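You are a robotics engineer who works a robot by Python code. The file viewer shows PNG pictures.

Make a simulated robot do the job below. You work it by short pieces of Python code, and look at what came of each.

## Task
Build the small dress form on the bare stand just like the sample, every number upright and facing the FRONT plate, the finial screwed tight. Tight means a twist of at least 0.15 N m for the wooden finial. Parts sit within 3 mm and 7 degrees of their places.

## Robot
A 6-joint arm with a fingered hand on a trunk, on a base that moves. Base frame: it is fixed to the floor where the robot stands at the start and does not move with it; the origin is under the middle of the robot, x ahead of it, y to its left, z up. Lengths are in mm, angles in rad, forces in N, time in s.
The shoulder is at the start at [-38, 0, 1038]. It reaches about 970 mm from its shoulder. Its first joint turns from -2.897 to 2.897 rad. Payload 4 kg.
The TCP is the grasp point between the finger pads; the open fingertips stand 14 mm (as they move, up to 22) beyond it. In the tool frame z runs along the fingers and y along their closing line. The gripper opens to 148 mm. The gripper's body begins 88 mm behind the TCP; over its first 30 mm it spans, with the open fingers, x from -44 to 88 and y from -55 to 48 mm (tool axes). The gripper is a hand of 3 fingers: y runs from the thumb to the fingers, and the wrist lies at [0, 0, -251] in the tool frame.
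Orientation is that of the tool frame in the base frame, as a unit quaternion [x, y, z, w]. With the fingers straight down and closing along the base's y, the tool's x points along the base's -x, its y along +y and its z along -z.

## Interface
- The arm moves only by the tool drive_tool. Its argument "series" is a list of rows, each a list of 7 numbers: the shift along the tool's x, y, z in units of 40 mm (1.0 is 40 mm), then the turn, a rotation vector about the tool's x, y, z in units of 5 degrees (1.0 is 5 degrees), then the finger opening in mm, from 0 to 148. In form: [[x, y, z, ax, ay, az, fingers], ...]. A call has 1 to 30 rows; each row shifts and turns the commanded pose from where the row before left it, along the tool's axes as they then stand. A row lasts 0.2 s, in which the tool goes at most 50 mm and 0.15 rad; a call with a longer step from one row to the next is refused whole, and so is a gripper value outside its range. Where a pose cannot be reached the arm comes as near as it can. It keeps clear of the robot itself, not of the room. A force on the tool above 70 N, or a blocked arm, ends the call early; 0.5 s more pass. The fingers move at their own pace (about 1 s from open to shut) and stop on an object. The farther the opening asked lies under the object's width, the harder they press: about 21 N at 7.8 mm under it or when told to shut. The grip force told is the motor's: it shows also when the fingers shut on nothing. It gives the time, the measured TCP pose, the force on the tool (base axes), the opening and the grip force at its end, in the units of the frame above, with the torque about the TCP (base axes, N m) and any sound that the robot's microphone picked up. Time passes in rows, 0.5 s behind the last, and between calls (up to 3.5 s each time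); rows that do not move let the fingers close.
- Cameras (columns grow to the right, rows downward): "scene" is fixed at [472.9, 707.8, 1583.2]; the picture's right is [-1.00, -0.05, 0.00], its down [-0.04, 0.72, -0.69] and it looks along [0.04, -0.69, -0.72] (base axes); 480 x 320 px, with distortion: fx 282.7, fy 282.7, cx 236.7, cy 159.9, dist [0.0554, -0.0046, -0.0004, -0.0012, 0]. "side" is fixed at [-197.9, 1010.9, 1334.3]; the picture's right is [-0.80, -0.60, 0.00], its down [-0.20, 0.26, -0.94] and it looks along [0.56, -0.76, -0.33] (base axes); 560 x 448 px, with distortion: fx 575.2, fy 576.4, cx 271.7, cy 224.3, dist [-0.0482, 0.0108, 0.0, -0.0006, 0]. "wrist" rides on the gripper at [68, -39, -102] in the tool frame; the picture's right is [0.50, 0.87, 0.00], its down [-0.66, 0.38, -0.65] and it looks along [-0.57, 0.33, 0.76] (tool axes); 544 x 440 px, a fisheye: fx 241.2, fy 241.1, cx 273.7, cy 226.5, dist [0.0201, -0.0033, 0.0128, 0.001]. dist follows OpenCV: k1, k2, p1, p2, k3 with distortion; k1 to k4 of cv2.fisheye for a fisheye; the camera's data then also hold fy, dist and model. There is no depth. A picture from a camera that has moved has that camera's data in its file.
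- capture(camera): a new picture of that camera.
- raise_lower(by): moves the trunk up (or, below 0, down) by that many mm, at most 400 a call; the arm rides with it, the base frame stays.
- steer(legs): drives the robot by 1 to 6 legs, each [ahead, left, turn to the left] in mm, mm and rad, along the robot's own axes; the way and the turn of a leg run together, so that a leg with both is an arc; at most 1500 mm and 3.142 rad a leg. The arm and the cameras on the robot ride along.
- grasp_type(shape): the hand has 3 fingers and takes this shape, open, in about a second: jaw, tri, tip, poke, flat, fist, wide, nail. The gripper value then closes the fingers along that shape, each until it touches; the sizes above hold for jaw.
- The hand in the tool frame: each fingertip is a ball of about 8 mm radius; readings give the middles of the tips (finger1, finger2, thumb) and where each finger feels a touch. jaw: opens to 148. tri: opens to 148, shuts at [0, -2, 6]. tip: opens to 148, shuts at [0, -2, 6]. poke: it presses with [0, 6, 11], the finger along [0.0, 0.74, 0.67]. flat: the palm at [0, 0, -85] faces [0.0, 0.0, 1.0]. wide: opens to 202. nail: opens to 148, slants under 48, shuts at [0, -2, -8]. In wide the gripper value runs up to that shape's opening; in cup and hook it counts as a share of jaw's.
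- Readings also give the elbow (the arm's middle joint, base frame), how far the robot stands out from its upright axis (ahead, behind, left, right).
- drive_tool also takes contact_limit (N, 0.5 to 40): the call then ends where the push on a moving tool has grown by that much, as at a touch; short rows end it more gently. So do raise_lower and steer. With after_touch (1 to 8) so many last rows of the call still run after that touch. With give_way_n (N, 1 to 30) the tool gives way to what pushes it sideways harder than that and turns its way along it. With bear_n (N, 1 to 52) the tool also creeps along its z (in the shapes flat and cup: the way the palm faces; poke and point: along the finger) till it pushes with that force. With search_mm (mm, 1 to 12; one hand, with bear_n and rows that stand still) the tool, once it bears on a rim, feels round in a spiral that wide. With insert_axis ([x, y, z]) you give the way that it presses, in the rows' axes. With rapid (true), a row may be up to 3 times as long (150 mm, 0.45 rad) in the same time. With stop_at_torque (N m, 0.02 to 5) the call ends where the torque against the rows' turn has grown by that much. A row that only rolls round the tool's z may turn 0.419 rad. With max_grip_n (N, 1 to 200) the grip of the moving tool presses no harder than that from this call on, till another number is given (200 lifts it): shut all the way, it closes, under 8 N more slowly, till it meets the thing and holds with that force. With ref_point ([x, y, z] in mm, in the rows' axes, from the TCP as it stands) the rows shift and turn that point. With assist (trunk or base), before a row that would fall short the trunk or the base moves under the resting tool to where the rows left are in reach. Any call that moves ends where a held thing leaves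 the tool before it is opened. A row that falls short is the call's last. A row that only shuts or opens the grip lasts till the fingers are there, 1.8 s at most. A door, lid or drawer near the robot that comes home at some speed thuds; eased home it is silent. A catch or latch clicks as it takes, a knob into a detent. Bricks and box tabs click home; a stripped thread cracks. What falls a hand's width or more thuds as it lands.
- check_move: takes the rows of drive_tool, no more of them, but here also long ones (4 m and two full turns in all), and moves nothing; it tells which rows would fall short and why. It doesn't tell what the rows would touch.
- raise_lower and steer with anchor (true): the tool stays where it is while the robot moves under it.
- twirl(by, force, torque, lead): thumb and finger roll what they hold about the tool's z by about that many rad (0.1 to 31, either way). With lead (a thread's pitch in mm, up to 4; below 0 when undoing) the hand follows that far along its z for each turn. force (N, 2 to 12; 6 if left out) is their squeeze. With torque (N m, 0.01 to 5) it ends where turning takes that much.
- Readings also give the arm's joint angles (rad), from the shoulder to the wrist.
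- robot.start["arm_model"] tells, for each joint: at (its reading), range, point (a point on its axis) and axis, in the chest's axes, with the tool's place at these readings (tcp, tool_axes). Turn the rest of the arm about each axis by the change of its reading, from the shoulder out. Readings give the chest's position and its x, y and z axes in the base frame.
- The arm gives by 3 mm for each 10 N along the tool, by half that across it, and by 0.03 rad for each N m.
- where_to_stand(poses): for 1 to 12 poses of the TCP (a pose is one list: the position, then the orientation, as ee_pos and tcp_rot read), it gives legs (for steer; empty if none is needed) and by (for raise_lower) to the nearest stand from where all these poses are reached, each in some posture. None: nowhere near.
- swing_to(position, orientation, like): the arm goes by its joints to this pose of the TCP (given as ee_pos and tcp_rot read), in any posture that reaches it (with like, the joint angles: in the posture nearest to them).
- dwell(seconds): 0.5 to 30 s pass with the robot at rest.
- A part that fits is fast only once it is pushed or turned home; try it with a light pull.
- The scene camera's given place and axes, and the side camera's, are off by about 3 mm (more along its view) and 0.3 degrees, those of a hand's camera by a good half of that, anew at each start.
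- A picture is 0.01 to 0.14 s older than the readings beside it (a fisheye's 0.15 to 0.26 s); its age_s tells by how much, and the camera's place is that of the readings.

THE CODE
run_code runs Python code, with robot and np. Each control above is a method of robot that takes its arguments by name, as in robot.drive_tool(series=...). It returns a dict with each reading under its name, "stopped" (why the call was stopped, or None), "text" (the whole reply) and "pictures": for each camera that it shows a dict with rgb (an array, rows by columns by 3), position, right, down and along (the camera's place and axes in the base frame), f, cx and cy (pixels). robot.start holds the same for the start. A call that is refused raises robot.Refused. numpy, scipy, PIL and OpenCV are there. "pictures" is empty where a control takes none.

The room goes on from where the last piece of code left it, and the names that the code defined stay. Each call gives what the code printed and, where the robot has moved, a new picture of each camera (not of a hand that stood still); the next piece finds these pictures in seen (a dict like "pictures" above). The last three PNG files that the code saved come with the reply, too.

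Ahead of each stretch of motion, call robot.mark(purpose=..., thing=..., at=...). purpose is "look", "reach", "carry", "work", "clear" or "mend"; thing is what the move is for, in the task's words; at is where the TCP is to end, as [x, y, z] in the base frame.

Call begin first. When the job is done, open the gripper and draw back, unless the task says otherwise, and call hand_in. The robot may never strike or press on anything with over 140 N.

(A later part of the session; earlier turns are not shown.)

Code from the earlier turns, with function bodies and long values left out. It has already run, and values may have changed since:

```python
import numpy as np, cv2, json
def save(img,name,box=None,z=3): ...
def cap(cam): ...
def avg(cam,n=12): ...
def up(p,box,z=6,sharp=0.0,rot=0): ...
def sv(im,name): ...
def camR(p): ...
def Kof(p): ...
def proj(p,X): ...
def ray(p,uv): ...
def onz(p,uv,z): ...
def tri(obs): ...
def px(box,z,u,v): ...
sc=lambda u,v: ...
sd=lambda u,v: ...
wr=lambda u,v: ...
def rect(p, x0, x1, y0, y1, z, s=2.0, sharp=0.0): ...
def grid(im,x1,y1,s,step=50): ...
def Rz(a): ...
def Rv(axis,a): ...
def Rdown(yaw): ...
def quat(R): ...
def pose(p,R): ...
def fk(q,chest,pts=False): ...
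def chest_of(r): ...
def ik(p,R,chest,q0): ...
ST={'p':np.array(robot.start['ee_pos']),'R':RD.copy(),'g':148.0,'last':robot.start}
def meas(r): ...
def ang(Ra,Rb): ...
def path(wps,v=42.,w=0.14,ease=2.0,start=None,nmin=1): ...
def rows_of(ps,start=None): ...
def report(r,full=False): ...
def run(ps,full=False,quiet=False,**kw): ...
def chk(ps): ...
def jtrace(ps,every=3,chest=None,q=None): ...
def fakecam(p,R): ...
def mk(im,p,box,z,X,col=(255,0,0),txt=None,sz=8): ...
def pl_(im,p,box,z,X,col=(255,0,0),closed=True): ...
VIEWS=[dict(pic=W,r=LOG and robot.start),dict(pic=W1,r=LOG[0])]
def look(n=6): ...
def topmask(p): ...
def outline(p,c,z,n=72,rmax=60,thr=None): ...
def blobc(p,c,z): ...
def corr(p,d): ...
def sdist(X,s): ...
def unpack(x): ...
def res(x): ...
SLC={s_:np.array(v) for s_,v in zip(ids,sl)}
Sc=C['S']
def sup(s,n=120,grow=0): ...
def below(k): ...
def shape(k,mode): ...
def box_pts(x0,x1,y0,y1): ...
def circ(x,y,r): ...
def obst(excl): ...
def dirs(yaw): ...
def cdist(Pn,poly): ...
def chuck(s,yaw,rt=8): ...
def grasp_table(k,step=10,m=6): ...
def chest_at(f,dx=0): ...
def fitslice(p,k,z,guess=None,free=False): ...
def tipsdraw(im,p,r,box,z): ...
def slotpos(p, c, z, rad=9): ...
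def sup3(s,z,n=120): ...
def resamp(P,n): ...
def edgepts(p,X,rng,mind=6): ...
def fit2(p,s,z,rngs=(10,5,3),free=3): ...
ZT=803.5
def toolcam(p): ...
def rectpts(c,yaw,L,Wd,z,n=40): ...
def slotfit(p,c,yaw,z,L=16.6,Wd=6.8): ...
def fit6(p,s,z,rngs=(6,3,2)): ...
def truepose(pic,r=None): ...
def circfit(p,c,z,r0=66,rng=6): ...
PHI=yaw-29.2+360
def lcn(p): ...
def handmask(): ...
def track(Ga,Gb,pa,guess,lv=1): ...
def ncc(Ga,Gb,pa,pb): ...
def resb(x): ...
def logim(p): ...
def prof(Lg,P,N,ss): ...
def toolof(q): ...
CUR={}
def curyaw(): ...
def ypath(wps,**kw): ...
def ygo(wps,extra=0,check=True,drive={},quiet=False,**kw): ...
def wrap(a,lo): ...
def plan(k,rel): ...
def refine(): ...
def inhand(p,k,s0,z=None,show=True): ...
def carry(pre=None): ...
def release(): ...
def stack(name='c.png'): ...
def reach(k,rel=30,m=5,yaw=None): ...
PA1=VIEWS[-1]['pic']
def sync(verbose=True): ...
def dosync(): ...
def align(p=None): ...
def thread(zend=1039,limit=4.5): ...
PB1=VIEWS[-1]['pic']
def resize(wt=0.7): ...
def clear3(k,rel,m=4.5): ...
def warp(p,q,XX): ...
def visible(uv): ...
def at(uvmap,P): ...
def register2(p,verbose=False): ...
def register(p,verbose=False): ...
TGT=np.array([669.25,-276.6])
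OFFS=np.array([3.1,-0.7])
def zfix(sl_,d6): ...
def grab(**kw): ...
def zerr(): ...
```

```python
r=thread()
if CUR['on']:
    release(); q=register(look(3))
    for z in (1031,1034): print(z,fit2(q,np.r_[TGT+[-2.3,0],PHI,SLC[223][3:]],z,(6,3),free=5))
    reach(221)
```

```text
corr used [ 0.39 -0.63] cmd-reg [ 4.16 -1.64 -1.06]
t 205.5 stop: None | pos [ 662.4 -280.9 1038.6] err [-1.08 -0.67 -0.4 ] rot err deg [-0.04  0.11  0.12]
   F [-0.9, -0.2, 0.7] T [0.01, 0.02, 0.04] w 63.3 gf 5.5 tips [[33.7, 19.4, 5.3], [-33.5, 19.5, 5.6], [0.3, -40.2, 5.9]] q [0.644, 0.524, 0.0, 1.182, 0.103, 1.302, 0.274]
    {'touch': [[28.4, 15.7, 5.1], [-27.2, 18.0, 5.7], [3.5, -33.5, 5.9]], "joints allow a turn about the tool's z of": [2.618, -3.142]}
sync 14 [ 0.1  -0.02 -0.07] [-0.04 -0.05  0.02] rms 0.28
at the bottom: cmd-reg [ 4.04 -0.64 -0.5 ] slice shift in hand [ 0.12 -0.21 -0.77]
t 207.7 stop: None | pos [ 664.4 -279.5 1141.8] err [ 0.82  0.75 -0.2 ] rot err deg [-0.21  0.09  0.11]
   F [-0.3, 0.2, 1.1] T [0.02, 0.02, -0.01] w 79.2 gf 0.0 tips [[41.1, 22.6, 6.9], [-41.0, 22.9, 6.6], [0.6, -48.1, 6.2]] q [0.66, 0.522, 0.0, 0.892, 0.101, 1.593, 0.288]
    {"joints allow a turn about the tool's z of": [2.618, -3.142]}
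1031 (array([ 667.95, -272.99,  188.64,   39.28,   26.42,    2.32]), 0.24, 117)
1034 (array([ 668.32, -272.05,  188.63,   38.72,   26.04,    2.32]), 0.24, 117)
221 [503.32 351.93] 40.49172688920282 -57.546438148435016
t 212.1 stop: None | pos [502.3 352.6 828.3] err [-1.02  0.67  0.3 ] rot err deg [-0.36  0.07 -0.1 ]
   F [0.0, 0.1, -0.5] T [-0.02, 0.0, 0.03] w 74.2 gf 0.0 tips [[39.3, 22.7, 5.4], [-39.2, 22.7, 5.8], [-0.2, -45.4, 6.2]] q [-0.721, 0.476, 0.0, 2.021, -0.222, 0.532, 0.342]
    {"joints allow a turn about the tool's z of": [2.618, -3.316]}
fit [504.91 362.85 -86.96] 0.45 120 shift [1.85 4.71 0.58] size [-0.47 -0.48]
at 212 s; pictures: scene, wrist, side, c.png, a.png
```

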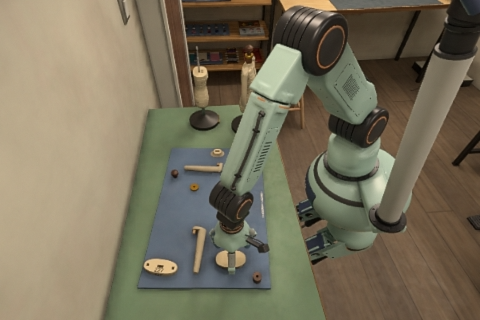

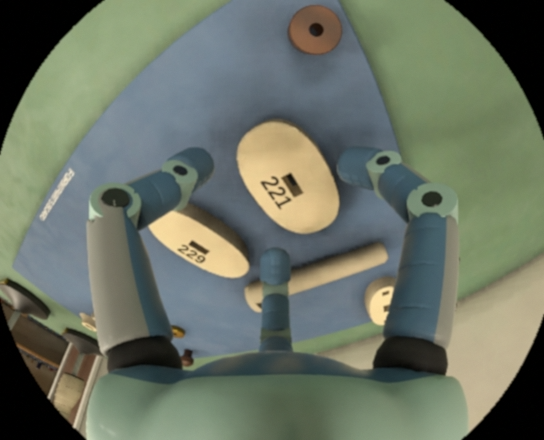

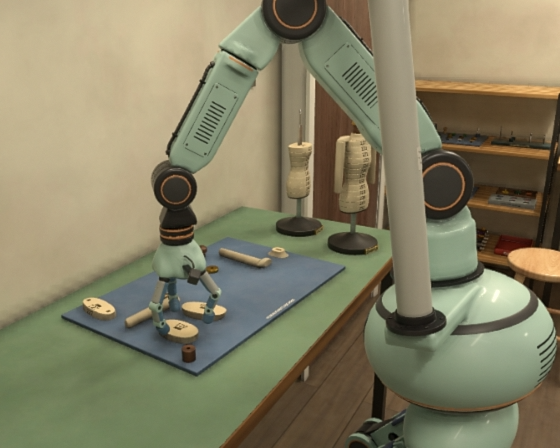

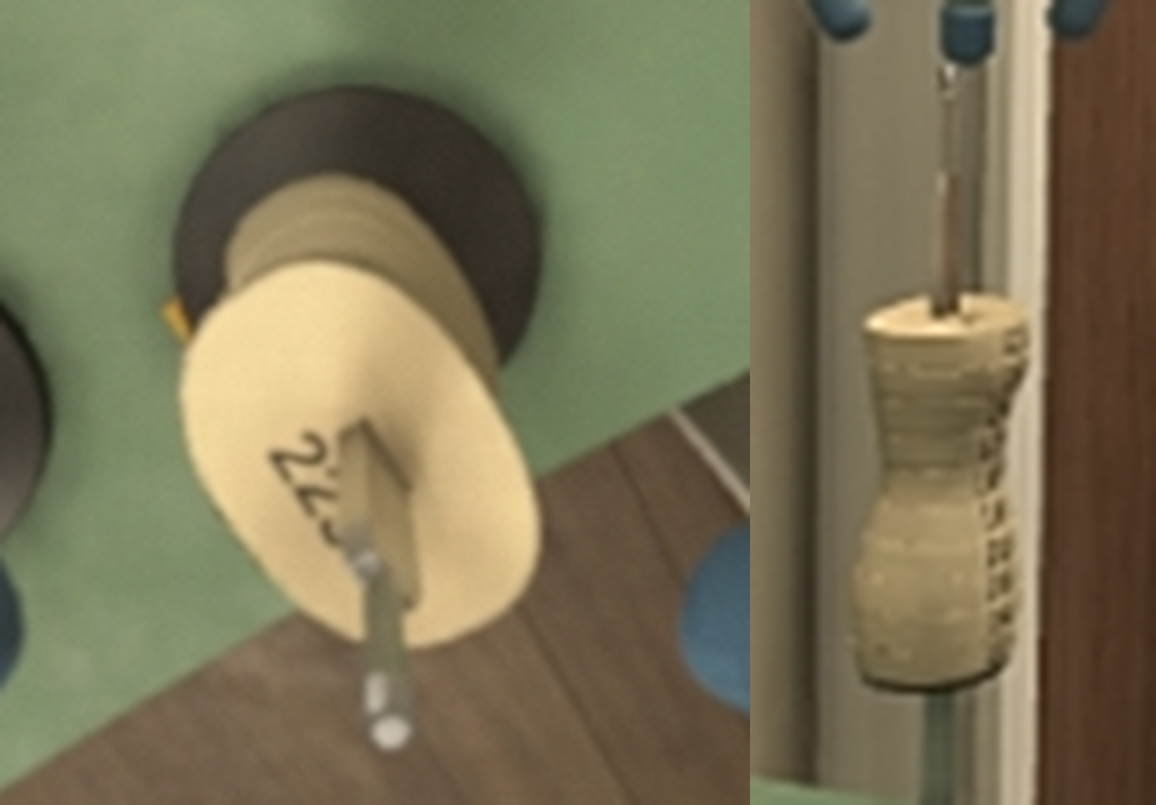

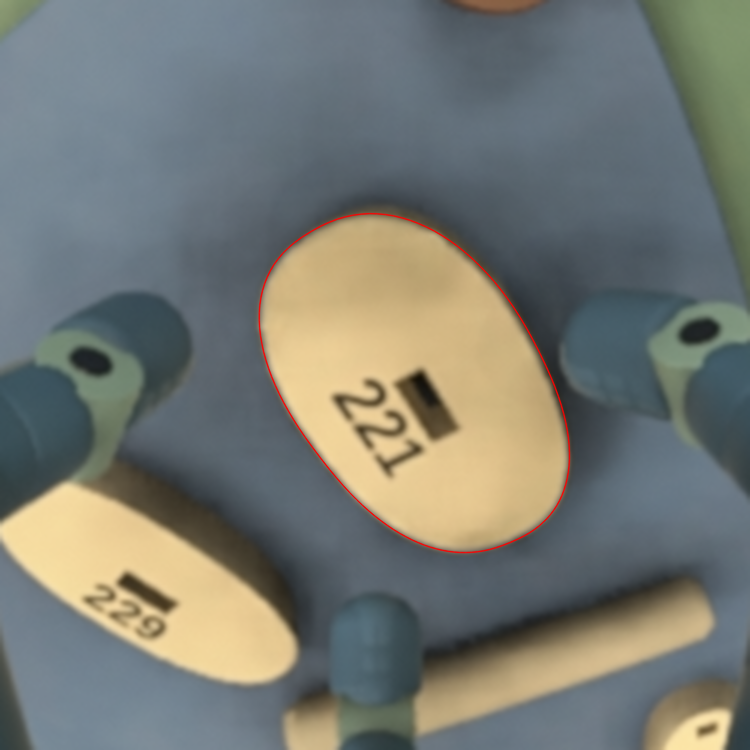

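```python
PN1=CUR['pic']
dosync(); print(zerr()); resize(0.3); grab(under=8.5,zg=804.8-0.6*zerr())
PN2=VIEWS[-1]['pic']
if CUR['held']: carry()
```

```text
sync 14 [-0.37 -0.06 -0.32] [-0.03  0.04 -0.02] rms 0.27
0.08431821913438853
t 214.9 stop: None | pos [504.1 355.8 805.2] err [-1.71 -0.33  0.45] rot err deg [-0.2   0.11 -0.17]
   F [-0.6, -0.9, 1.1] T [-0.01, 0.0, 0.02] w 60.7 gf 4.9 tips [[32.9, 19.4, 6.0], [-32.6, 17.8, 6.2], [-0.5, -37.8, 5.6]] q [-0.717, 0.536, 0.0, 2.004, -0.237, 0.49, 0.349]
    {'mean force': [0.17, -0.17, 0.24], 'touch': [[28.1, 16.3, 6.5], [-26.1, 18.0, 7.4], [2.6, -33.8, 6.2]], "joints allow a turn about the tool's z of": [2.618, -3.316]}
in hand [ -7.71   2.73 -29.22  43.18  25.36] 0.19 120 | 6dof [ -1.36 -28.98   0.84   0.02] | slot [ -7.98   3.07 -28.48  16.65   6.65] off [-0.4   0.17]
held True
tool z 804.8
t 220.1 stop: None | pos [ 662.5 -278.3 1141.3] err [-1.65  1.43  0.3 ] rot err deg [0.11 0.04 0.01]
   F [-0.6, -0.4, 0.2] T [0.01, -0.02, 0.04] w 60.3 gf 5.1 tips [[32.9, 19.4, 6.0], [-32.1, 18.8, 4.8], [-0.5, -37.8, 5.6]] q [0.663, 0.52, 0.0, 0.895, 0.105, 1.595, 0.265]
    {'touch': [[29.3, 14.9, 6.2], [-26.0, 19.3, 6.1], [3.5, -33.7, 6.3]], "joints allow a turn about the tool's z of": [2.618, -3.142]}
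24 rows
sync 14 [-0.08 -0.13 -0.42] [0.04 0.01 0.02] rms 0.26
in hand [ -8.06   3.55 -28.79  43.32  25.26] 0.22 120 | 6dof [ -0.76 -29.3    1.47   1.72] | slot [ -8.58   3.65 -28.88  16.82   6.63] off [-0.51 -0.17]
moved in hand [-0.6   0.58 -0.41] dz 0.6 tilt [0.63 1.69]
   reg2 1171 74 [-3.59 -0.89 -0.92  0.08  0.11  0.14] sd [0.1  0.08 0.07]
slot bottom [ 670.36 -275.81 1125.23] corr [-1.11 -0.79] dyaw 0.09 cmd-reg [ 2.8  -1.31 -1.02] fine True
at 220 s; pictures: scene, wrist, side, b.png
```

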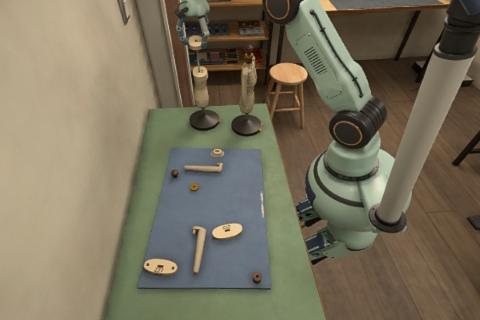

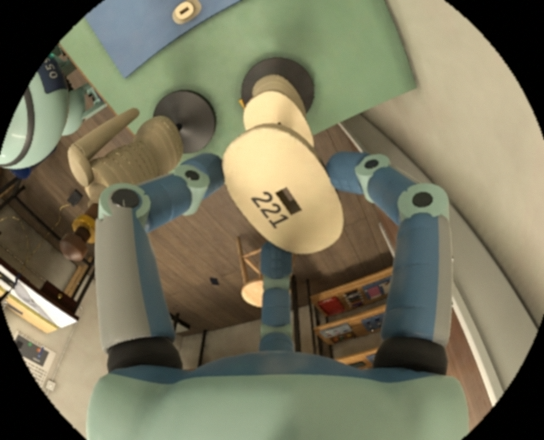

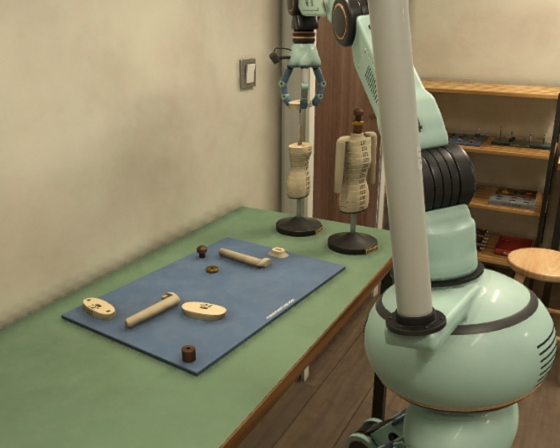

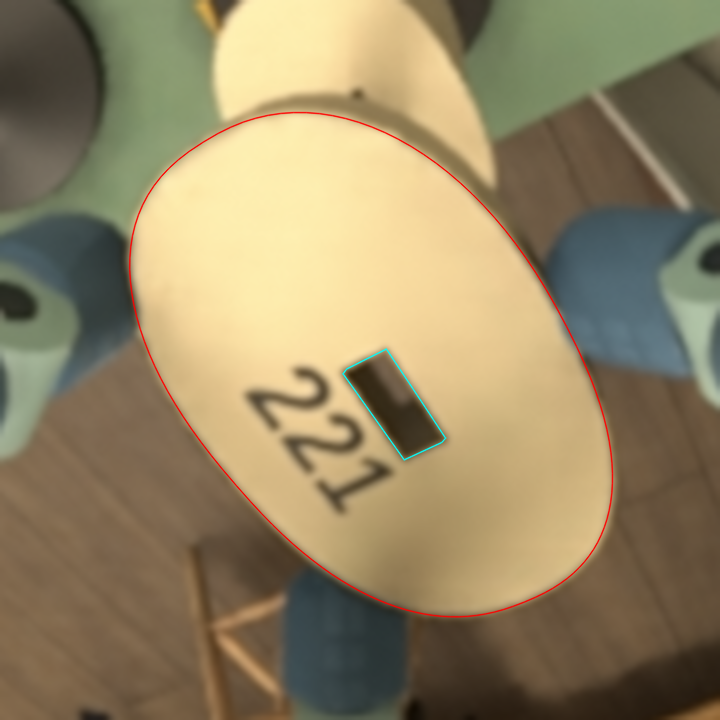

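```python
r=thread(zend=1038.5)
if CUR['on'] or r['ee_pos'][2]<1044:
    release()
    sv(np.concatenate([up(PA1,(370,80,470,200),7,0.5),up(PB1,(170,190,270,310),7,0.5)],1),'a.png')
    sv(np.concatenate([grid(rect(p,570,650,230,420,801,5),650,420,5,10) for p in (PA1,PN1,Sc)],0),'b.png')
```

```text
corr used [-1.02 -0.37] cmd-reg [ 2.8  -1.31 -1.02]
t 225.1 stop: None | pos [ 663.1 -279.  1038.7] err [0.05 1.23 0.2 ] rot err deg [ 0.11  0.04 -0.06]
   F [-0.2, -0.5, 2.3] T [0.02, 0.03, -0.02] w 60.3 gf 4.9 tips [[32.9, 19.4, 6.0], [-31.4, 17.5, 4.9], [-0.5, -37.8, 5.6]] q [0.644, 0.525, 0.0, 1.182, 0.105, 1.304, 0.253]
    {'touch': [[28.6, 15.4, 5.7], [-25.5, 18.7, 5.5], [2.1, -33.0, 7.5]], "joints allow a turn about the tool's z of": [2.618, -3.142]}
sync 14 [ 0.11 -0.13 -0.09] [-0.02 -0.06 -0.01] rms 0.24
at the bottom: cmd-reg [ 2.94 -1.21 -2.62] slice shift in hand [-0.08  0.38  0.07]
t 227.4 stop: None | pos [ 662.8 -278.1 1144.3] err [-0.37  2.25  2.3 ] rot err deg [ 0.02  0.06 -0.05]
   F [0.5, 0.0, 0.5] T [0.01, -0.01, -0.03] w 75.8 gf 0.0 tips [[38.6, 22.9, 6.5], [-39.2, 23.1, 5.0], [-0.1, -45.5, 5.7]] q [0.661, 0.517, 0.0, 0.894, 0.105, 1.597, 0.265]
    {"joints allow a turn about the tool's z of": [2.618, -3.142]}
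at 227 s; pictures: scene, wrist, side, c.png, a.png, b.png
```

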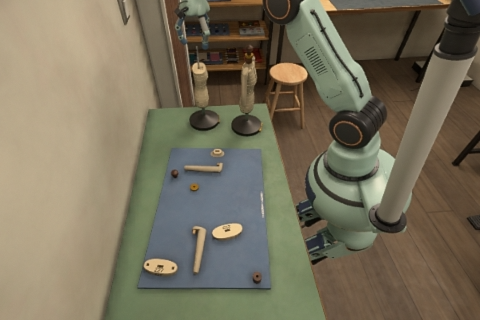

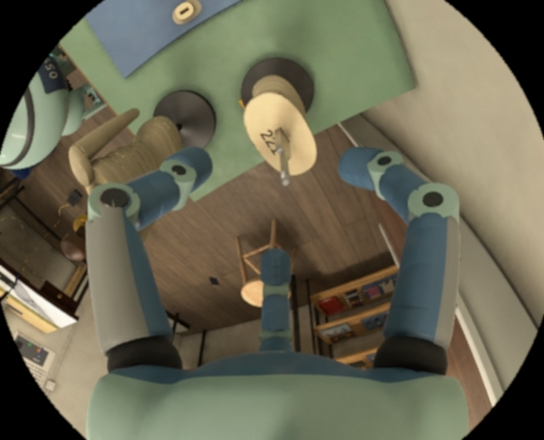

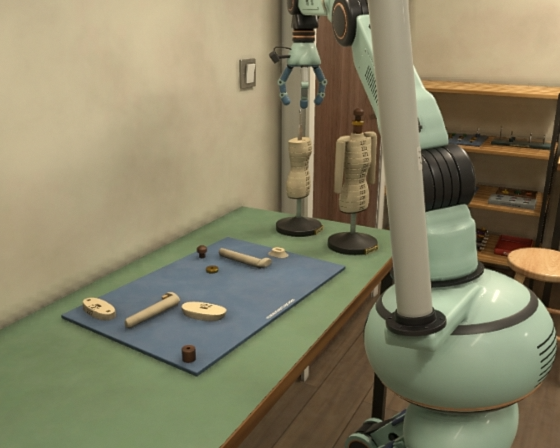

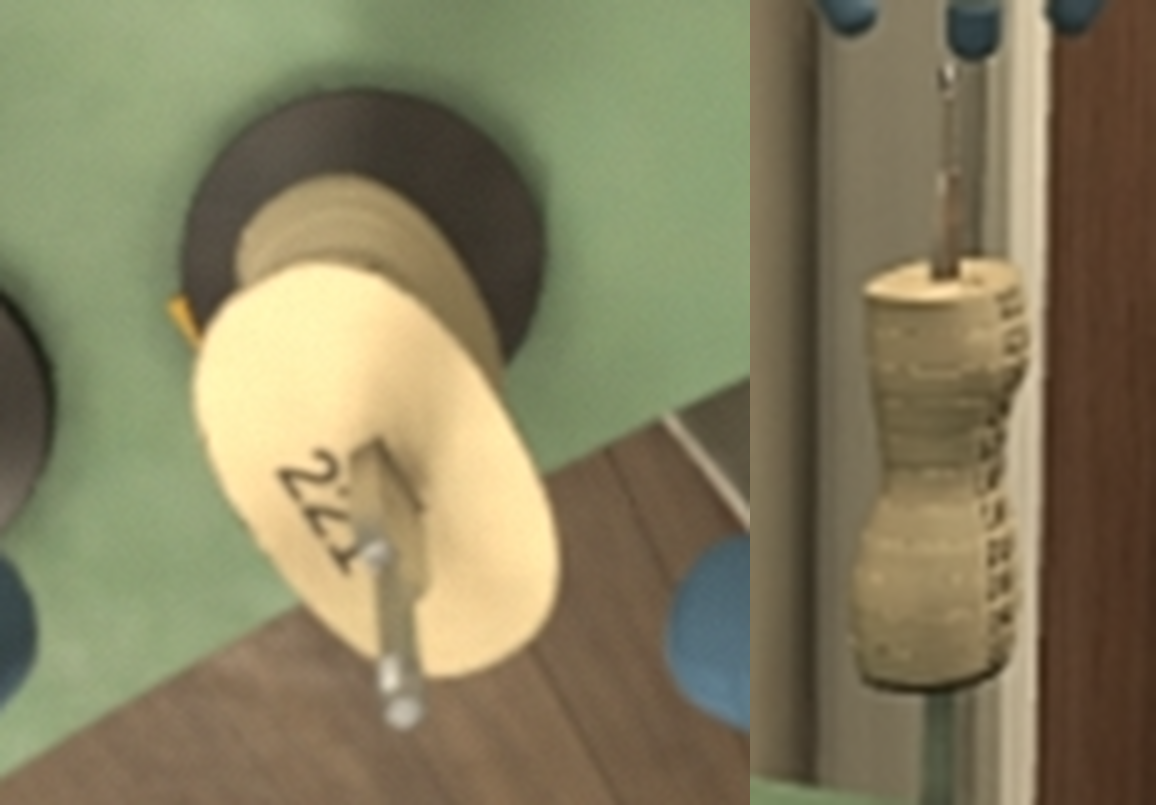

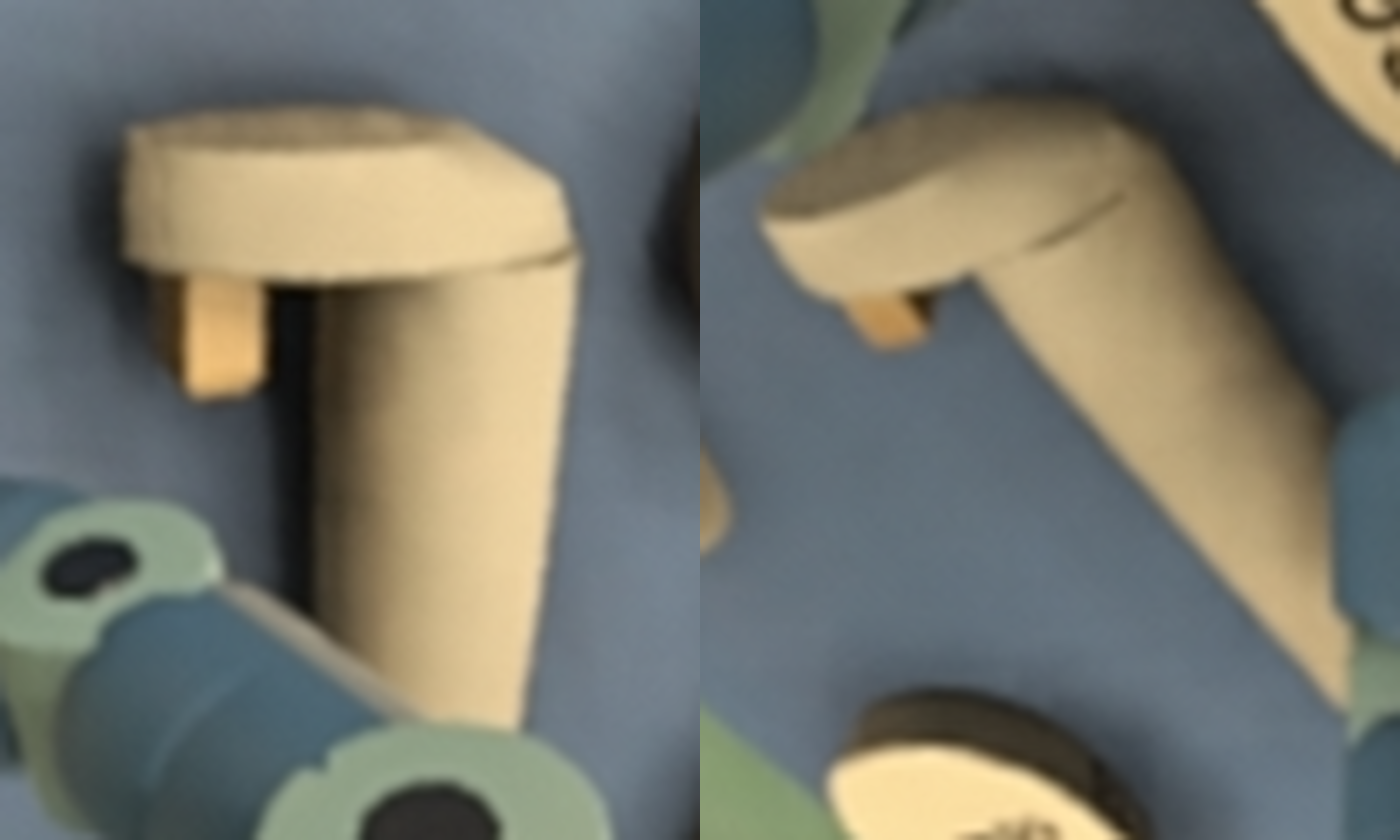

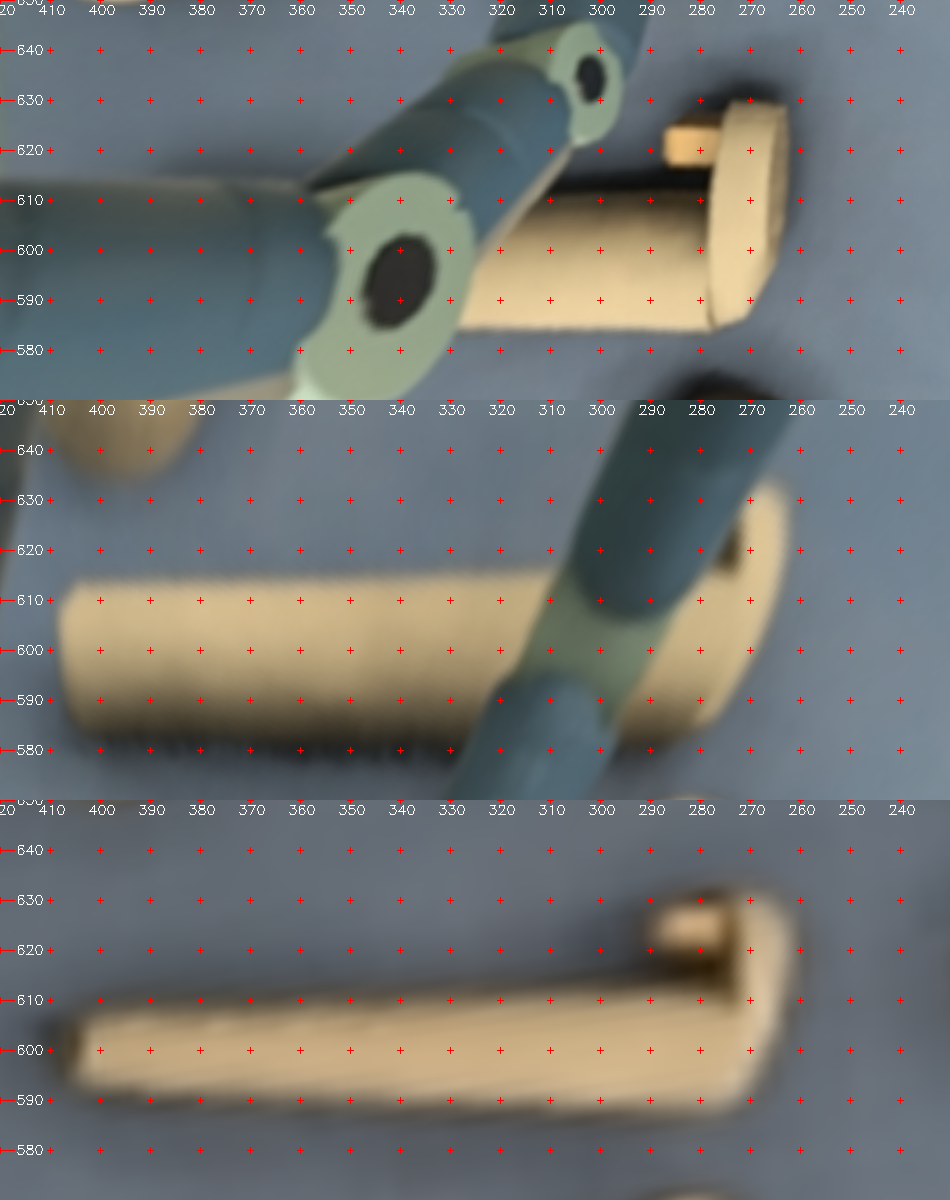

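```python
SLC[229][:2]=[522,273.5]
reach(229,m=4.5)
```

```text
229 [524.15 266.64] 38.556311525542625 -42.646309450569476
t 231.3 stop: None | pos [524.9 266.2 828.1] err [ 0.75 -0.44  0.1 ] rot err deg [0.19 0.17 0.09]
   F [0.1, 0.0, -0.3] T [-0.01, -0.01, -0.03] w 70.3 gf 0.1 tips [[36.8, 21.3, 5.5], [-36.8, 22.2, 6.4], [0.7, -43.2, 5.4]] q [-0.524, 0.403, 0.0, 2.136, -0.183, 0.463, -0.143]
    {"joints allow a turn about the tool's z of": [3.142, -2.793]}
fit [519.09 273.22 -71.62] 0.43 118 shift [-2.91 -0.28  1.03] size [-0.79 -0.6 ]
at 231 s; pictures: scene, wrist, side, a.png
```

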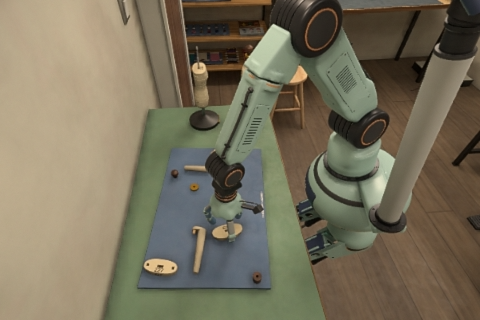

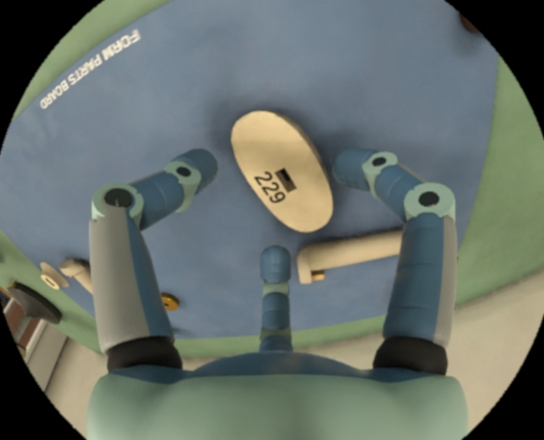

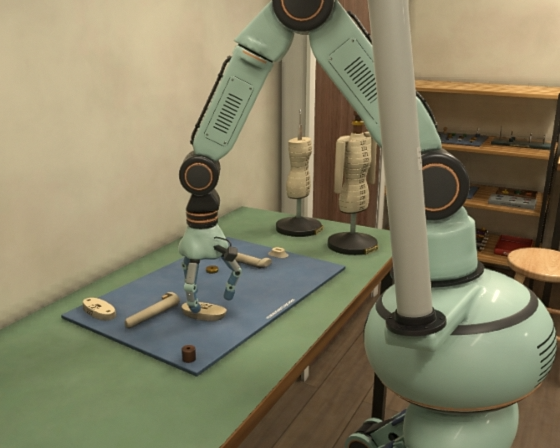

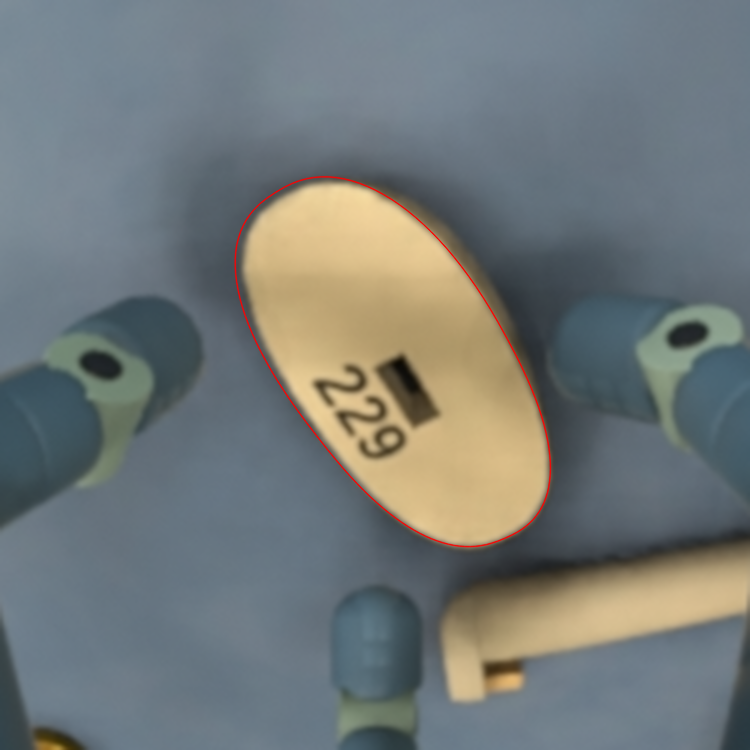

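```python
PA2=CUR['pic']
s5=fit2(CUR['pic'],CUR['fit'],ZT,(4,3),free=5); print(s5); CUR['fit'][:3]=s5[0][:3]
dosync(); print(zerr()); resize(0.6); grab(under=8.5,zg=804.6-0.6*zerr())
PA3=VIEWS[-1]['pic']
if CUR['held']: carry()
```

```text
(array([519.62, 273.81, -72.46,  45.95,  21.43,   2.4 ]), 0.09, 120)
sync 14 [-0.28  0.1   0.14] [0.02 0.04 0.03] rms 0.28
-0.5902813491364896
t 234.1 stop: None | pos [521.4 268.3 805.1] err [-0.13 -0.03  0.15] rot err deg [ 0.15  0.07 -0.1 ]
   F [0.3, -0.5, 0.8] T [0.04, -0.04, -0.02] w 57.0 gf 4.6 tips [[30.7, 18.3, 6.5], [-30.1, 15.6, 5.0], [0.1, -35.8, 5.0]] q [-0.529, 0.459, 0.0, 2.138, -0.211, 0.405, -0.108]
    {'mean force': [0.12, -0.14, 0.13], 'touch': [[25.3, 15.5, 6.1], [-24.2, 17.5, 7.1], [3.6, -30.9, 7.0]], "joints allow a turn about the tool's z of": [3.142, -2.793]}
in hand [ -7.43   5.28 -27.64  46.86  21.87] 0.17 120 | 6dof [ -2.61 -26.48   0.33  -3.41] | slot [ -6.4    5.13 -27.27  16.63   6.58] off [0.99 0.35]
held True
tool z 804.9
t 238.9 stop: None | pos [ 665.9 -276.6 1139.3] err [ 1.74  0.33 -1.7 ] rot err deg [ 0.22  0.07 -0.05]
   F [-0.2, -0.1, -0.5] T [-0.03, 0.03, 0.0] w 56.7 gf 5.6 tips [[32.1, 18.6, 5.8], [-28.1, 17.2, 4.8], [0.7, -34.8, 5.1]] q [0.658, 0.515, 0.0, 0.906, 0.105, 1.588, 0.293]
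    {'touch': [[27.5, 15.8, 6.4], [-23.4, 18.3, 6.9], [4.1, -29.7, 5.8]], "joints allow a turn about the tool's z of": [2.618, -3.316]}
22 rows
sync 14 [0.   0.47 0.47] [-0.03 -0.02  0.  ] rms 0.26
in hand [ -8.18   5.71 -25.9   45.99  21.64] 0.17 119 | 6dof [ -2.9  -25.57  -0.31  -1.39] | slot [ -7.12   5.83 -26.38  16.25   6.55] off [0.9  0.58]
moved in hand [-0.72  0.7   0.89] dz -0.29 tilt [-0.63  2.01]
   reg2 1174 71 [-1.97 -0.76 -1.64 -0.1   0.12  0.17] sd [0.11 0.08 0.07]
slot bottom [ 671.45 -275.55 1123.62] corr [-2.2  -1.05] dyaw -1.23 cmd-reg [ 1.86 -1.34  0.92] fine False
at 239 s; pictures: scene, wrist, side, b.png
```

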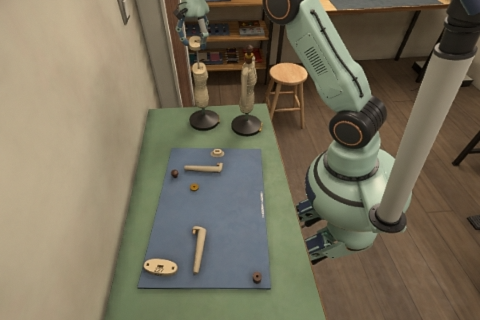

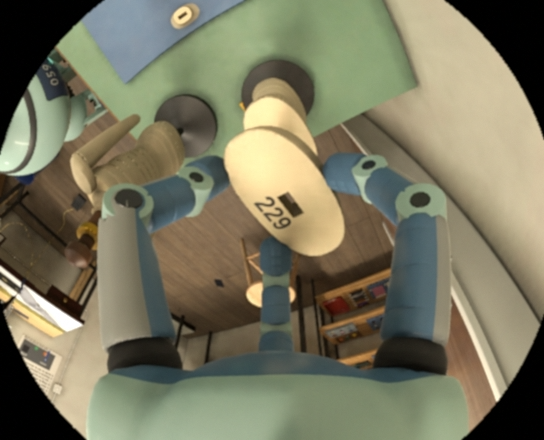

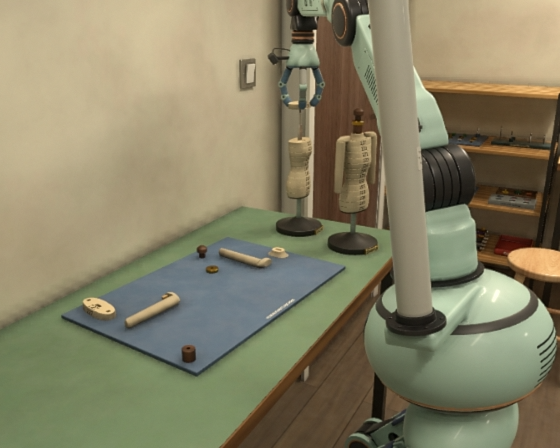

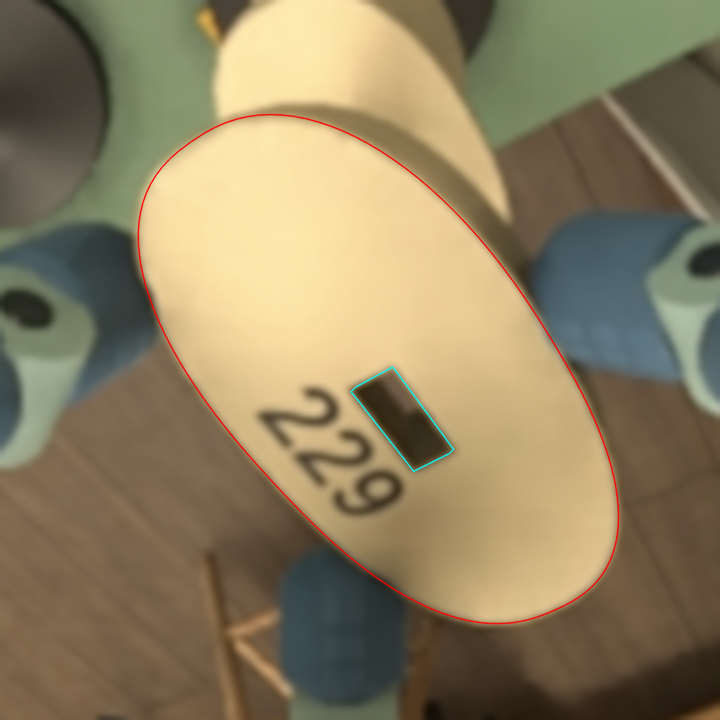

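```python
def thread(zend=1039,limit=4.5,first=0):
    cr=CUR['corr']; ol=cr+(OFFS-CUR['cr'][:2])
    dxy=np.array([0.7*cr[0]+0.3*ol[0],0.3*cr[1]+0.7*ol[1]]); t=ST['p'][:2]+dxy; y=ST['yaw']+CUR['dyaw']*0.8
    z0=ST['p'][2]; zs=[z0]*first+[z0-2,z0-5,z0-8,z0-11]; n=int(np.ceil((zs[-1]-zend-3)/4.9)); zs+=list(np.linspace(zs[-1],zend+3,n+1)[1:])+[zend+1.5,zend]
    print('corr used',dxy,'cmd-reg',CUR['cr'])
    ps=[(np.array([t[0],t[1],z]),Rdown(y),ST['g']) for z in zs]; ST['yaw']=y; CUR['t']=t
    r=run(ps,contact_limit=limit); dosync()
    CUR['on']=(not r['stopped']) or (r['ee_pos'][2]<zend+5 and 'left' not in r['stopped'])
    return r
r=thread(zend=1053.5,first=1)
if CUR['on']:
    release(); reach(227,m=5)
```

```text
corr used [-1.83 -0.6 ] cmd-reg [ 1.86 -1.34  0.92]
t 244.0 stop: None | pos [ 662.5 -276.  1054.6] err [0.17 1.06 1.1 ] rot err deg [ 0.03 -0.11 -0.01]
   F [0.7, -0.3, 0.9] T [-0.04, 0.03, -0.01] w 56.3 gf 5.1 tips [[32.1, 18.6, 5.8], [-28.1, 17.2, 4.8], [0.7, -34.8, 5.1]] q [0.644, 0.506, 0.0, 1.166, 0.105, 1.333, 0.298]
    {'touch': [[28.2, 15.7, 6.5], [-22.7, 18.4, 7.1], [3.1, -29.9, 5.7]], "joints allow a turn about the tool's z of": [2.618, -3.316]}
sync 14 [-0.01  0.03  0.21] [0.04 0.03 0.02] rms 0.25
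t 246.3 stop: None | pos [ 661.8 -277.8 1142.2] err [-0.52 -0.78  0.2 ] rot err deg [-0.01 -0.14 -0.03]
   F [-0.1, -0.5, -0.2] T [0.0, -0.01, 0.0] w 73.2 gf 0.1 tips [[37.6, 22.4, 5.5], [-37.8, 22.6, 4.7], [0.0, -44.3, 5.8]] q [0.663, 0.51, 0.0, 0.908, 0.106, 1.59, 0.305]
    {"joints allow a turn about the tool's z of": [2.618, -3.316]}
227 [702.72 398.78] 36.10149754269717 -245.7
Traceback (most recent call last):
  File "code82", line 13, in <module>
    release(); reach(227,m=5)
               ~~~~~^^^^^^^^^
  File "code52", line 8, in reach
    r=ygo([([*a,1135],y0+0.15*(yaw-y0),None),([*mid,990],y0+0.6*(yaw-y0),g),([*c,855],yaw-0.03*(yaw-y0),g),([*c,828],yaw,g)],extra=1,w=8.4)
  File "code48", line 30, in ygo
    assert 'every row is in reach' in tx,tx
           ^^^^^^^^^^^^^^^^^^^^^^^^^^^^^
AssertionError: would fall short: row 18, 19, 20 (row 18: joint 6 at its end (1 is at the shoulder); short by 11.0 mm and 0.035 rad; another posture of the arm reaches the last pose; with assist the robot looks for a place from which the rows are in reach)
fingertips at the last pose, as now bent (base frame): [[699.0, 355.0, 822.0], [667.0, 424.0, 823.0], [743.0, 417.0, 823.0]]
at 246 s; pictures: scene, wrist, side, c.png
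```

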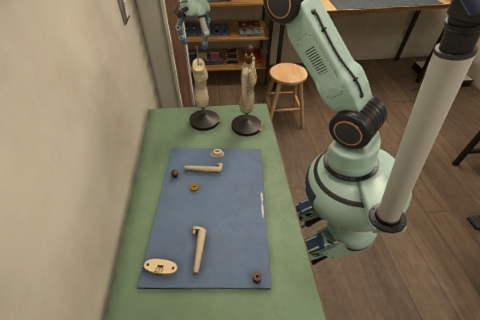

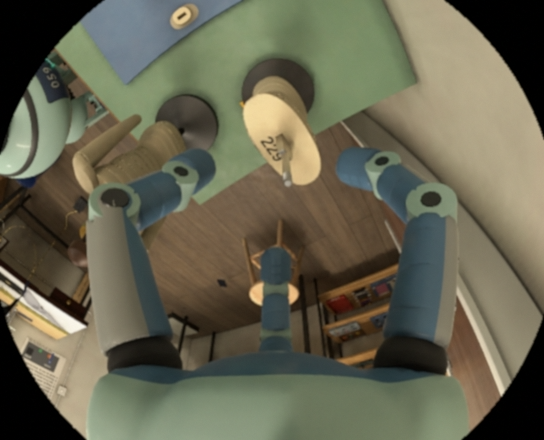

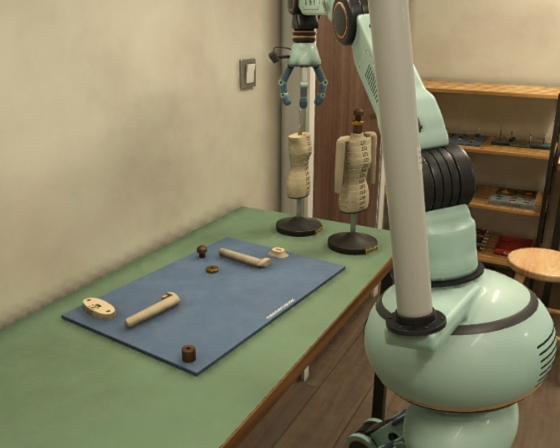

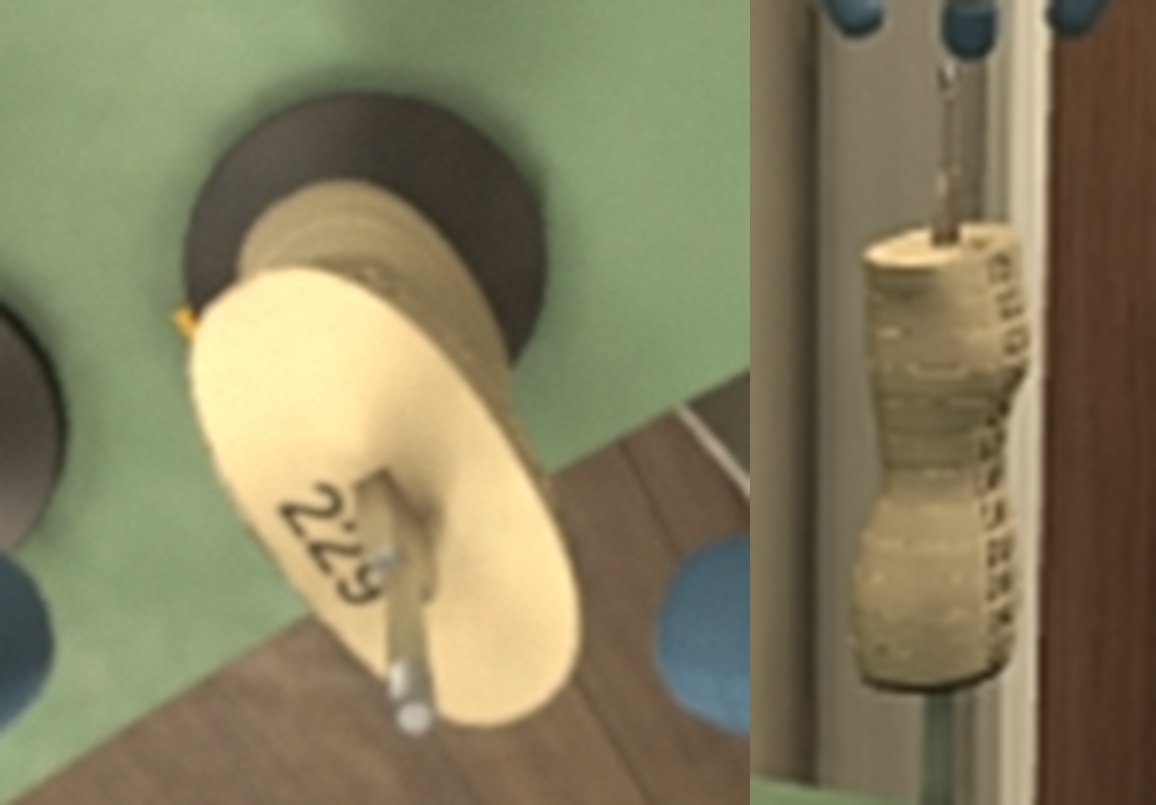

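```python
V229=register(look(6),True)
for z in (1050,1053,1056): print(z,fit2(V229,np.r_[TGT+[1,0],PHI,SLC[229][3:]],z,(6,3),free=5))
SLC[227]=np.array([701.5,392.5,84.3,47.0,18.8,2.4])
reach(227,rel=90,m=5)
s5=fit2(CUR['pic'],CUR['fit'],ZT,(5,3),free=5); print(s5)
```

```text
reg2 1167 70 [-1.39 -0.2  -2.01 -0.02  0.11  0.12] sd [0.11 0.08 0.07]
1050 (array([ 669.51, -275.9 ,  188.78,   47.11,   22.23,    2.4 ]), 0.12, 114)
1053 (array([ 669.87, -274.82,  188.78,   46.38,   21.89,    2.4 ]), 0.12, 114)
1056 (array([ 670.23, -273.74,  188.78,   45.66,   21.55,    2.4 ]), 0.12, 114)
227 [700.78 385.26] 35.261934073628545 -185.7
t 250.7 stop: None | pos [700.6 383.6 828.3] err [-0.18 -1.66  0.3 ] rot err deg [-0.23 -0.1  -0.03]
   F [-0.5, 0.6, -0.4] T [0.0, 0.01, 0.01] w 63.4 gf 0.0 tips [[34.9, 20.5, 6.2], [-34.8, 19.6, 6.8], [-0.5, -40.1, 5.7]] q [-0.552, 0.813, 0.0, 1.262, -0.115, 0.925, 2.288]
    {"joints allow a turn about the tool's z of": [0.698, -5.236]}
fit [701.03 392.71  84.54] 0.18 120 shift [-0.47  0.21  0.24] size [-0.08  0.19]
(array([701.03, 392.68,  84.5 ,  46.92,  18.99,   2.4 ]), 0.11, 120)
at 251 s; pictures: scene, wrist, side, a.png
```

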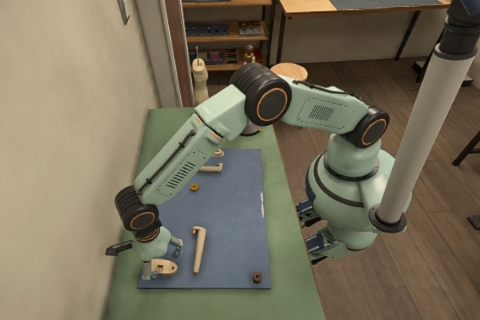

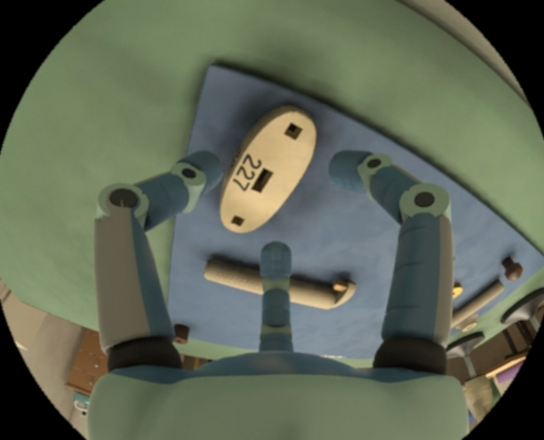

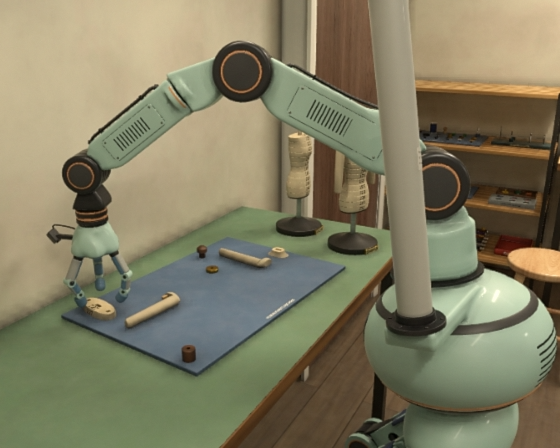

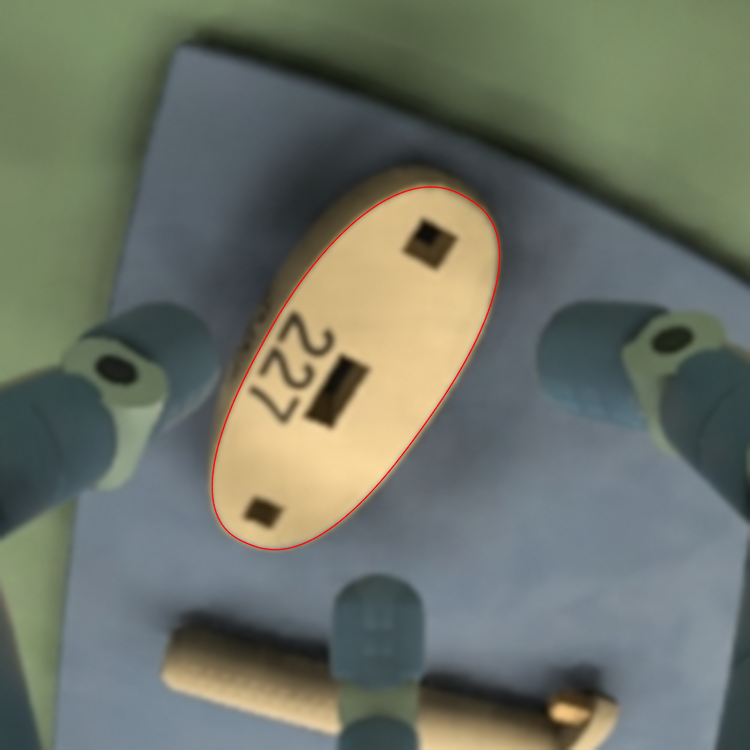

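```python
P227=CUR['pic']; dosync(); print(zerr()); resize(0.6); grab(under=8.5,zg=804.6-0.6*zerr())
P227g=VIEWS[-1]['pic']
```

```text
sync 14 [ 0.4  -0.11  0.11] [ 0.02 -0.   -0.05] rms 0.26
0.25260997693476384
t 253.5 stop: None | pos [701.5 387.6 805.1] err [-0.05  1.74  0.65] rot err deg [-0.12 -0.11  0.19]
   F [-0.2, 0.0, 1.0] T [0.0, -0.01, 0.0] w 49.8 gf 5.1 tips [[25.6, 16.3, 4.5], [-26.3, 16.5, 4.5], [0.2, -34.1, 6.6]] q [-0.55, 0.855, 0.0, 1.251, -0.117, 0.892, 2.283]
    {'mean force': [0.16, -0.23, 0.72], 'touch': [[23.9, 9.9, 5.9], [-23.6, 10.2, 5.4], [0.1, -28.2, 7.2]], "joints allow a turn about the tool's z of": [0.698, -5.236]}
in hand [ -0.25  -8.47 269.34  46.98  18.88] 0.13 120 | 6dof [ -0.59 270.07  -2.76   0.99] | slot [ -0.15  -9.31 268.82  16.39   6.5 ] off [0.84 0.11]
held True
tool z 803.9
at 254 s; pictures: scene, wrist, side, b.png
```

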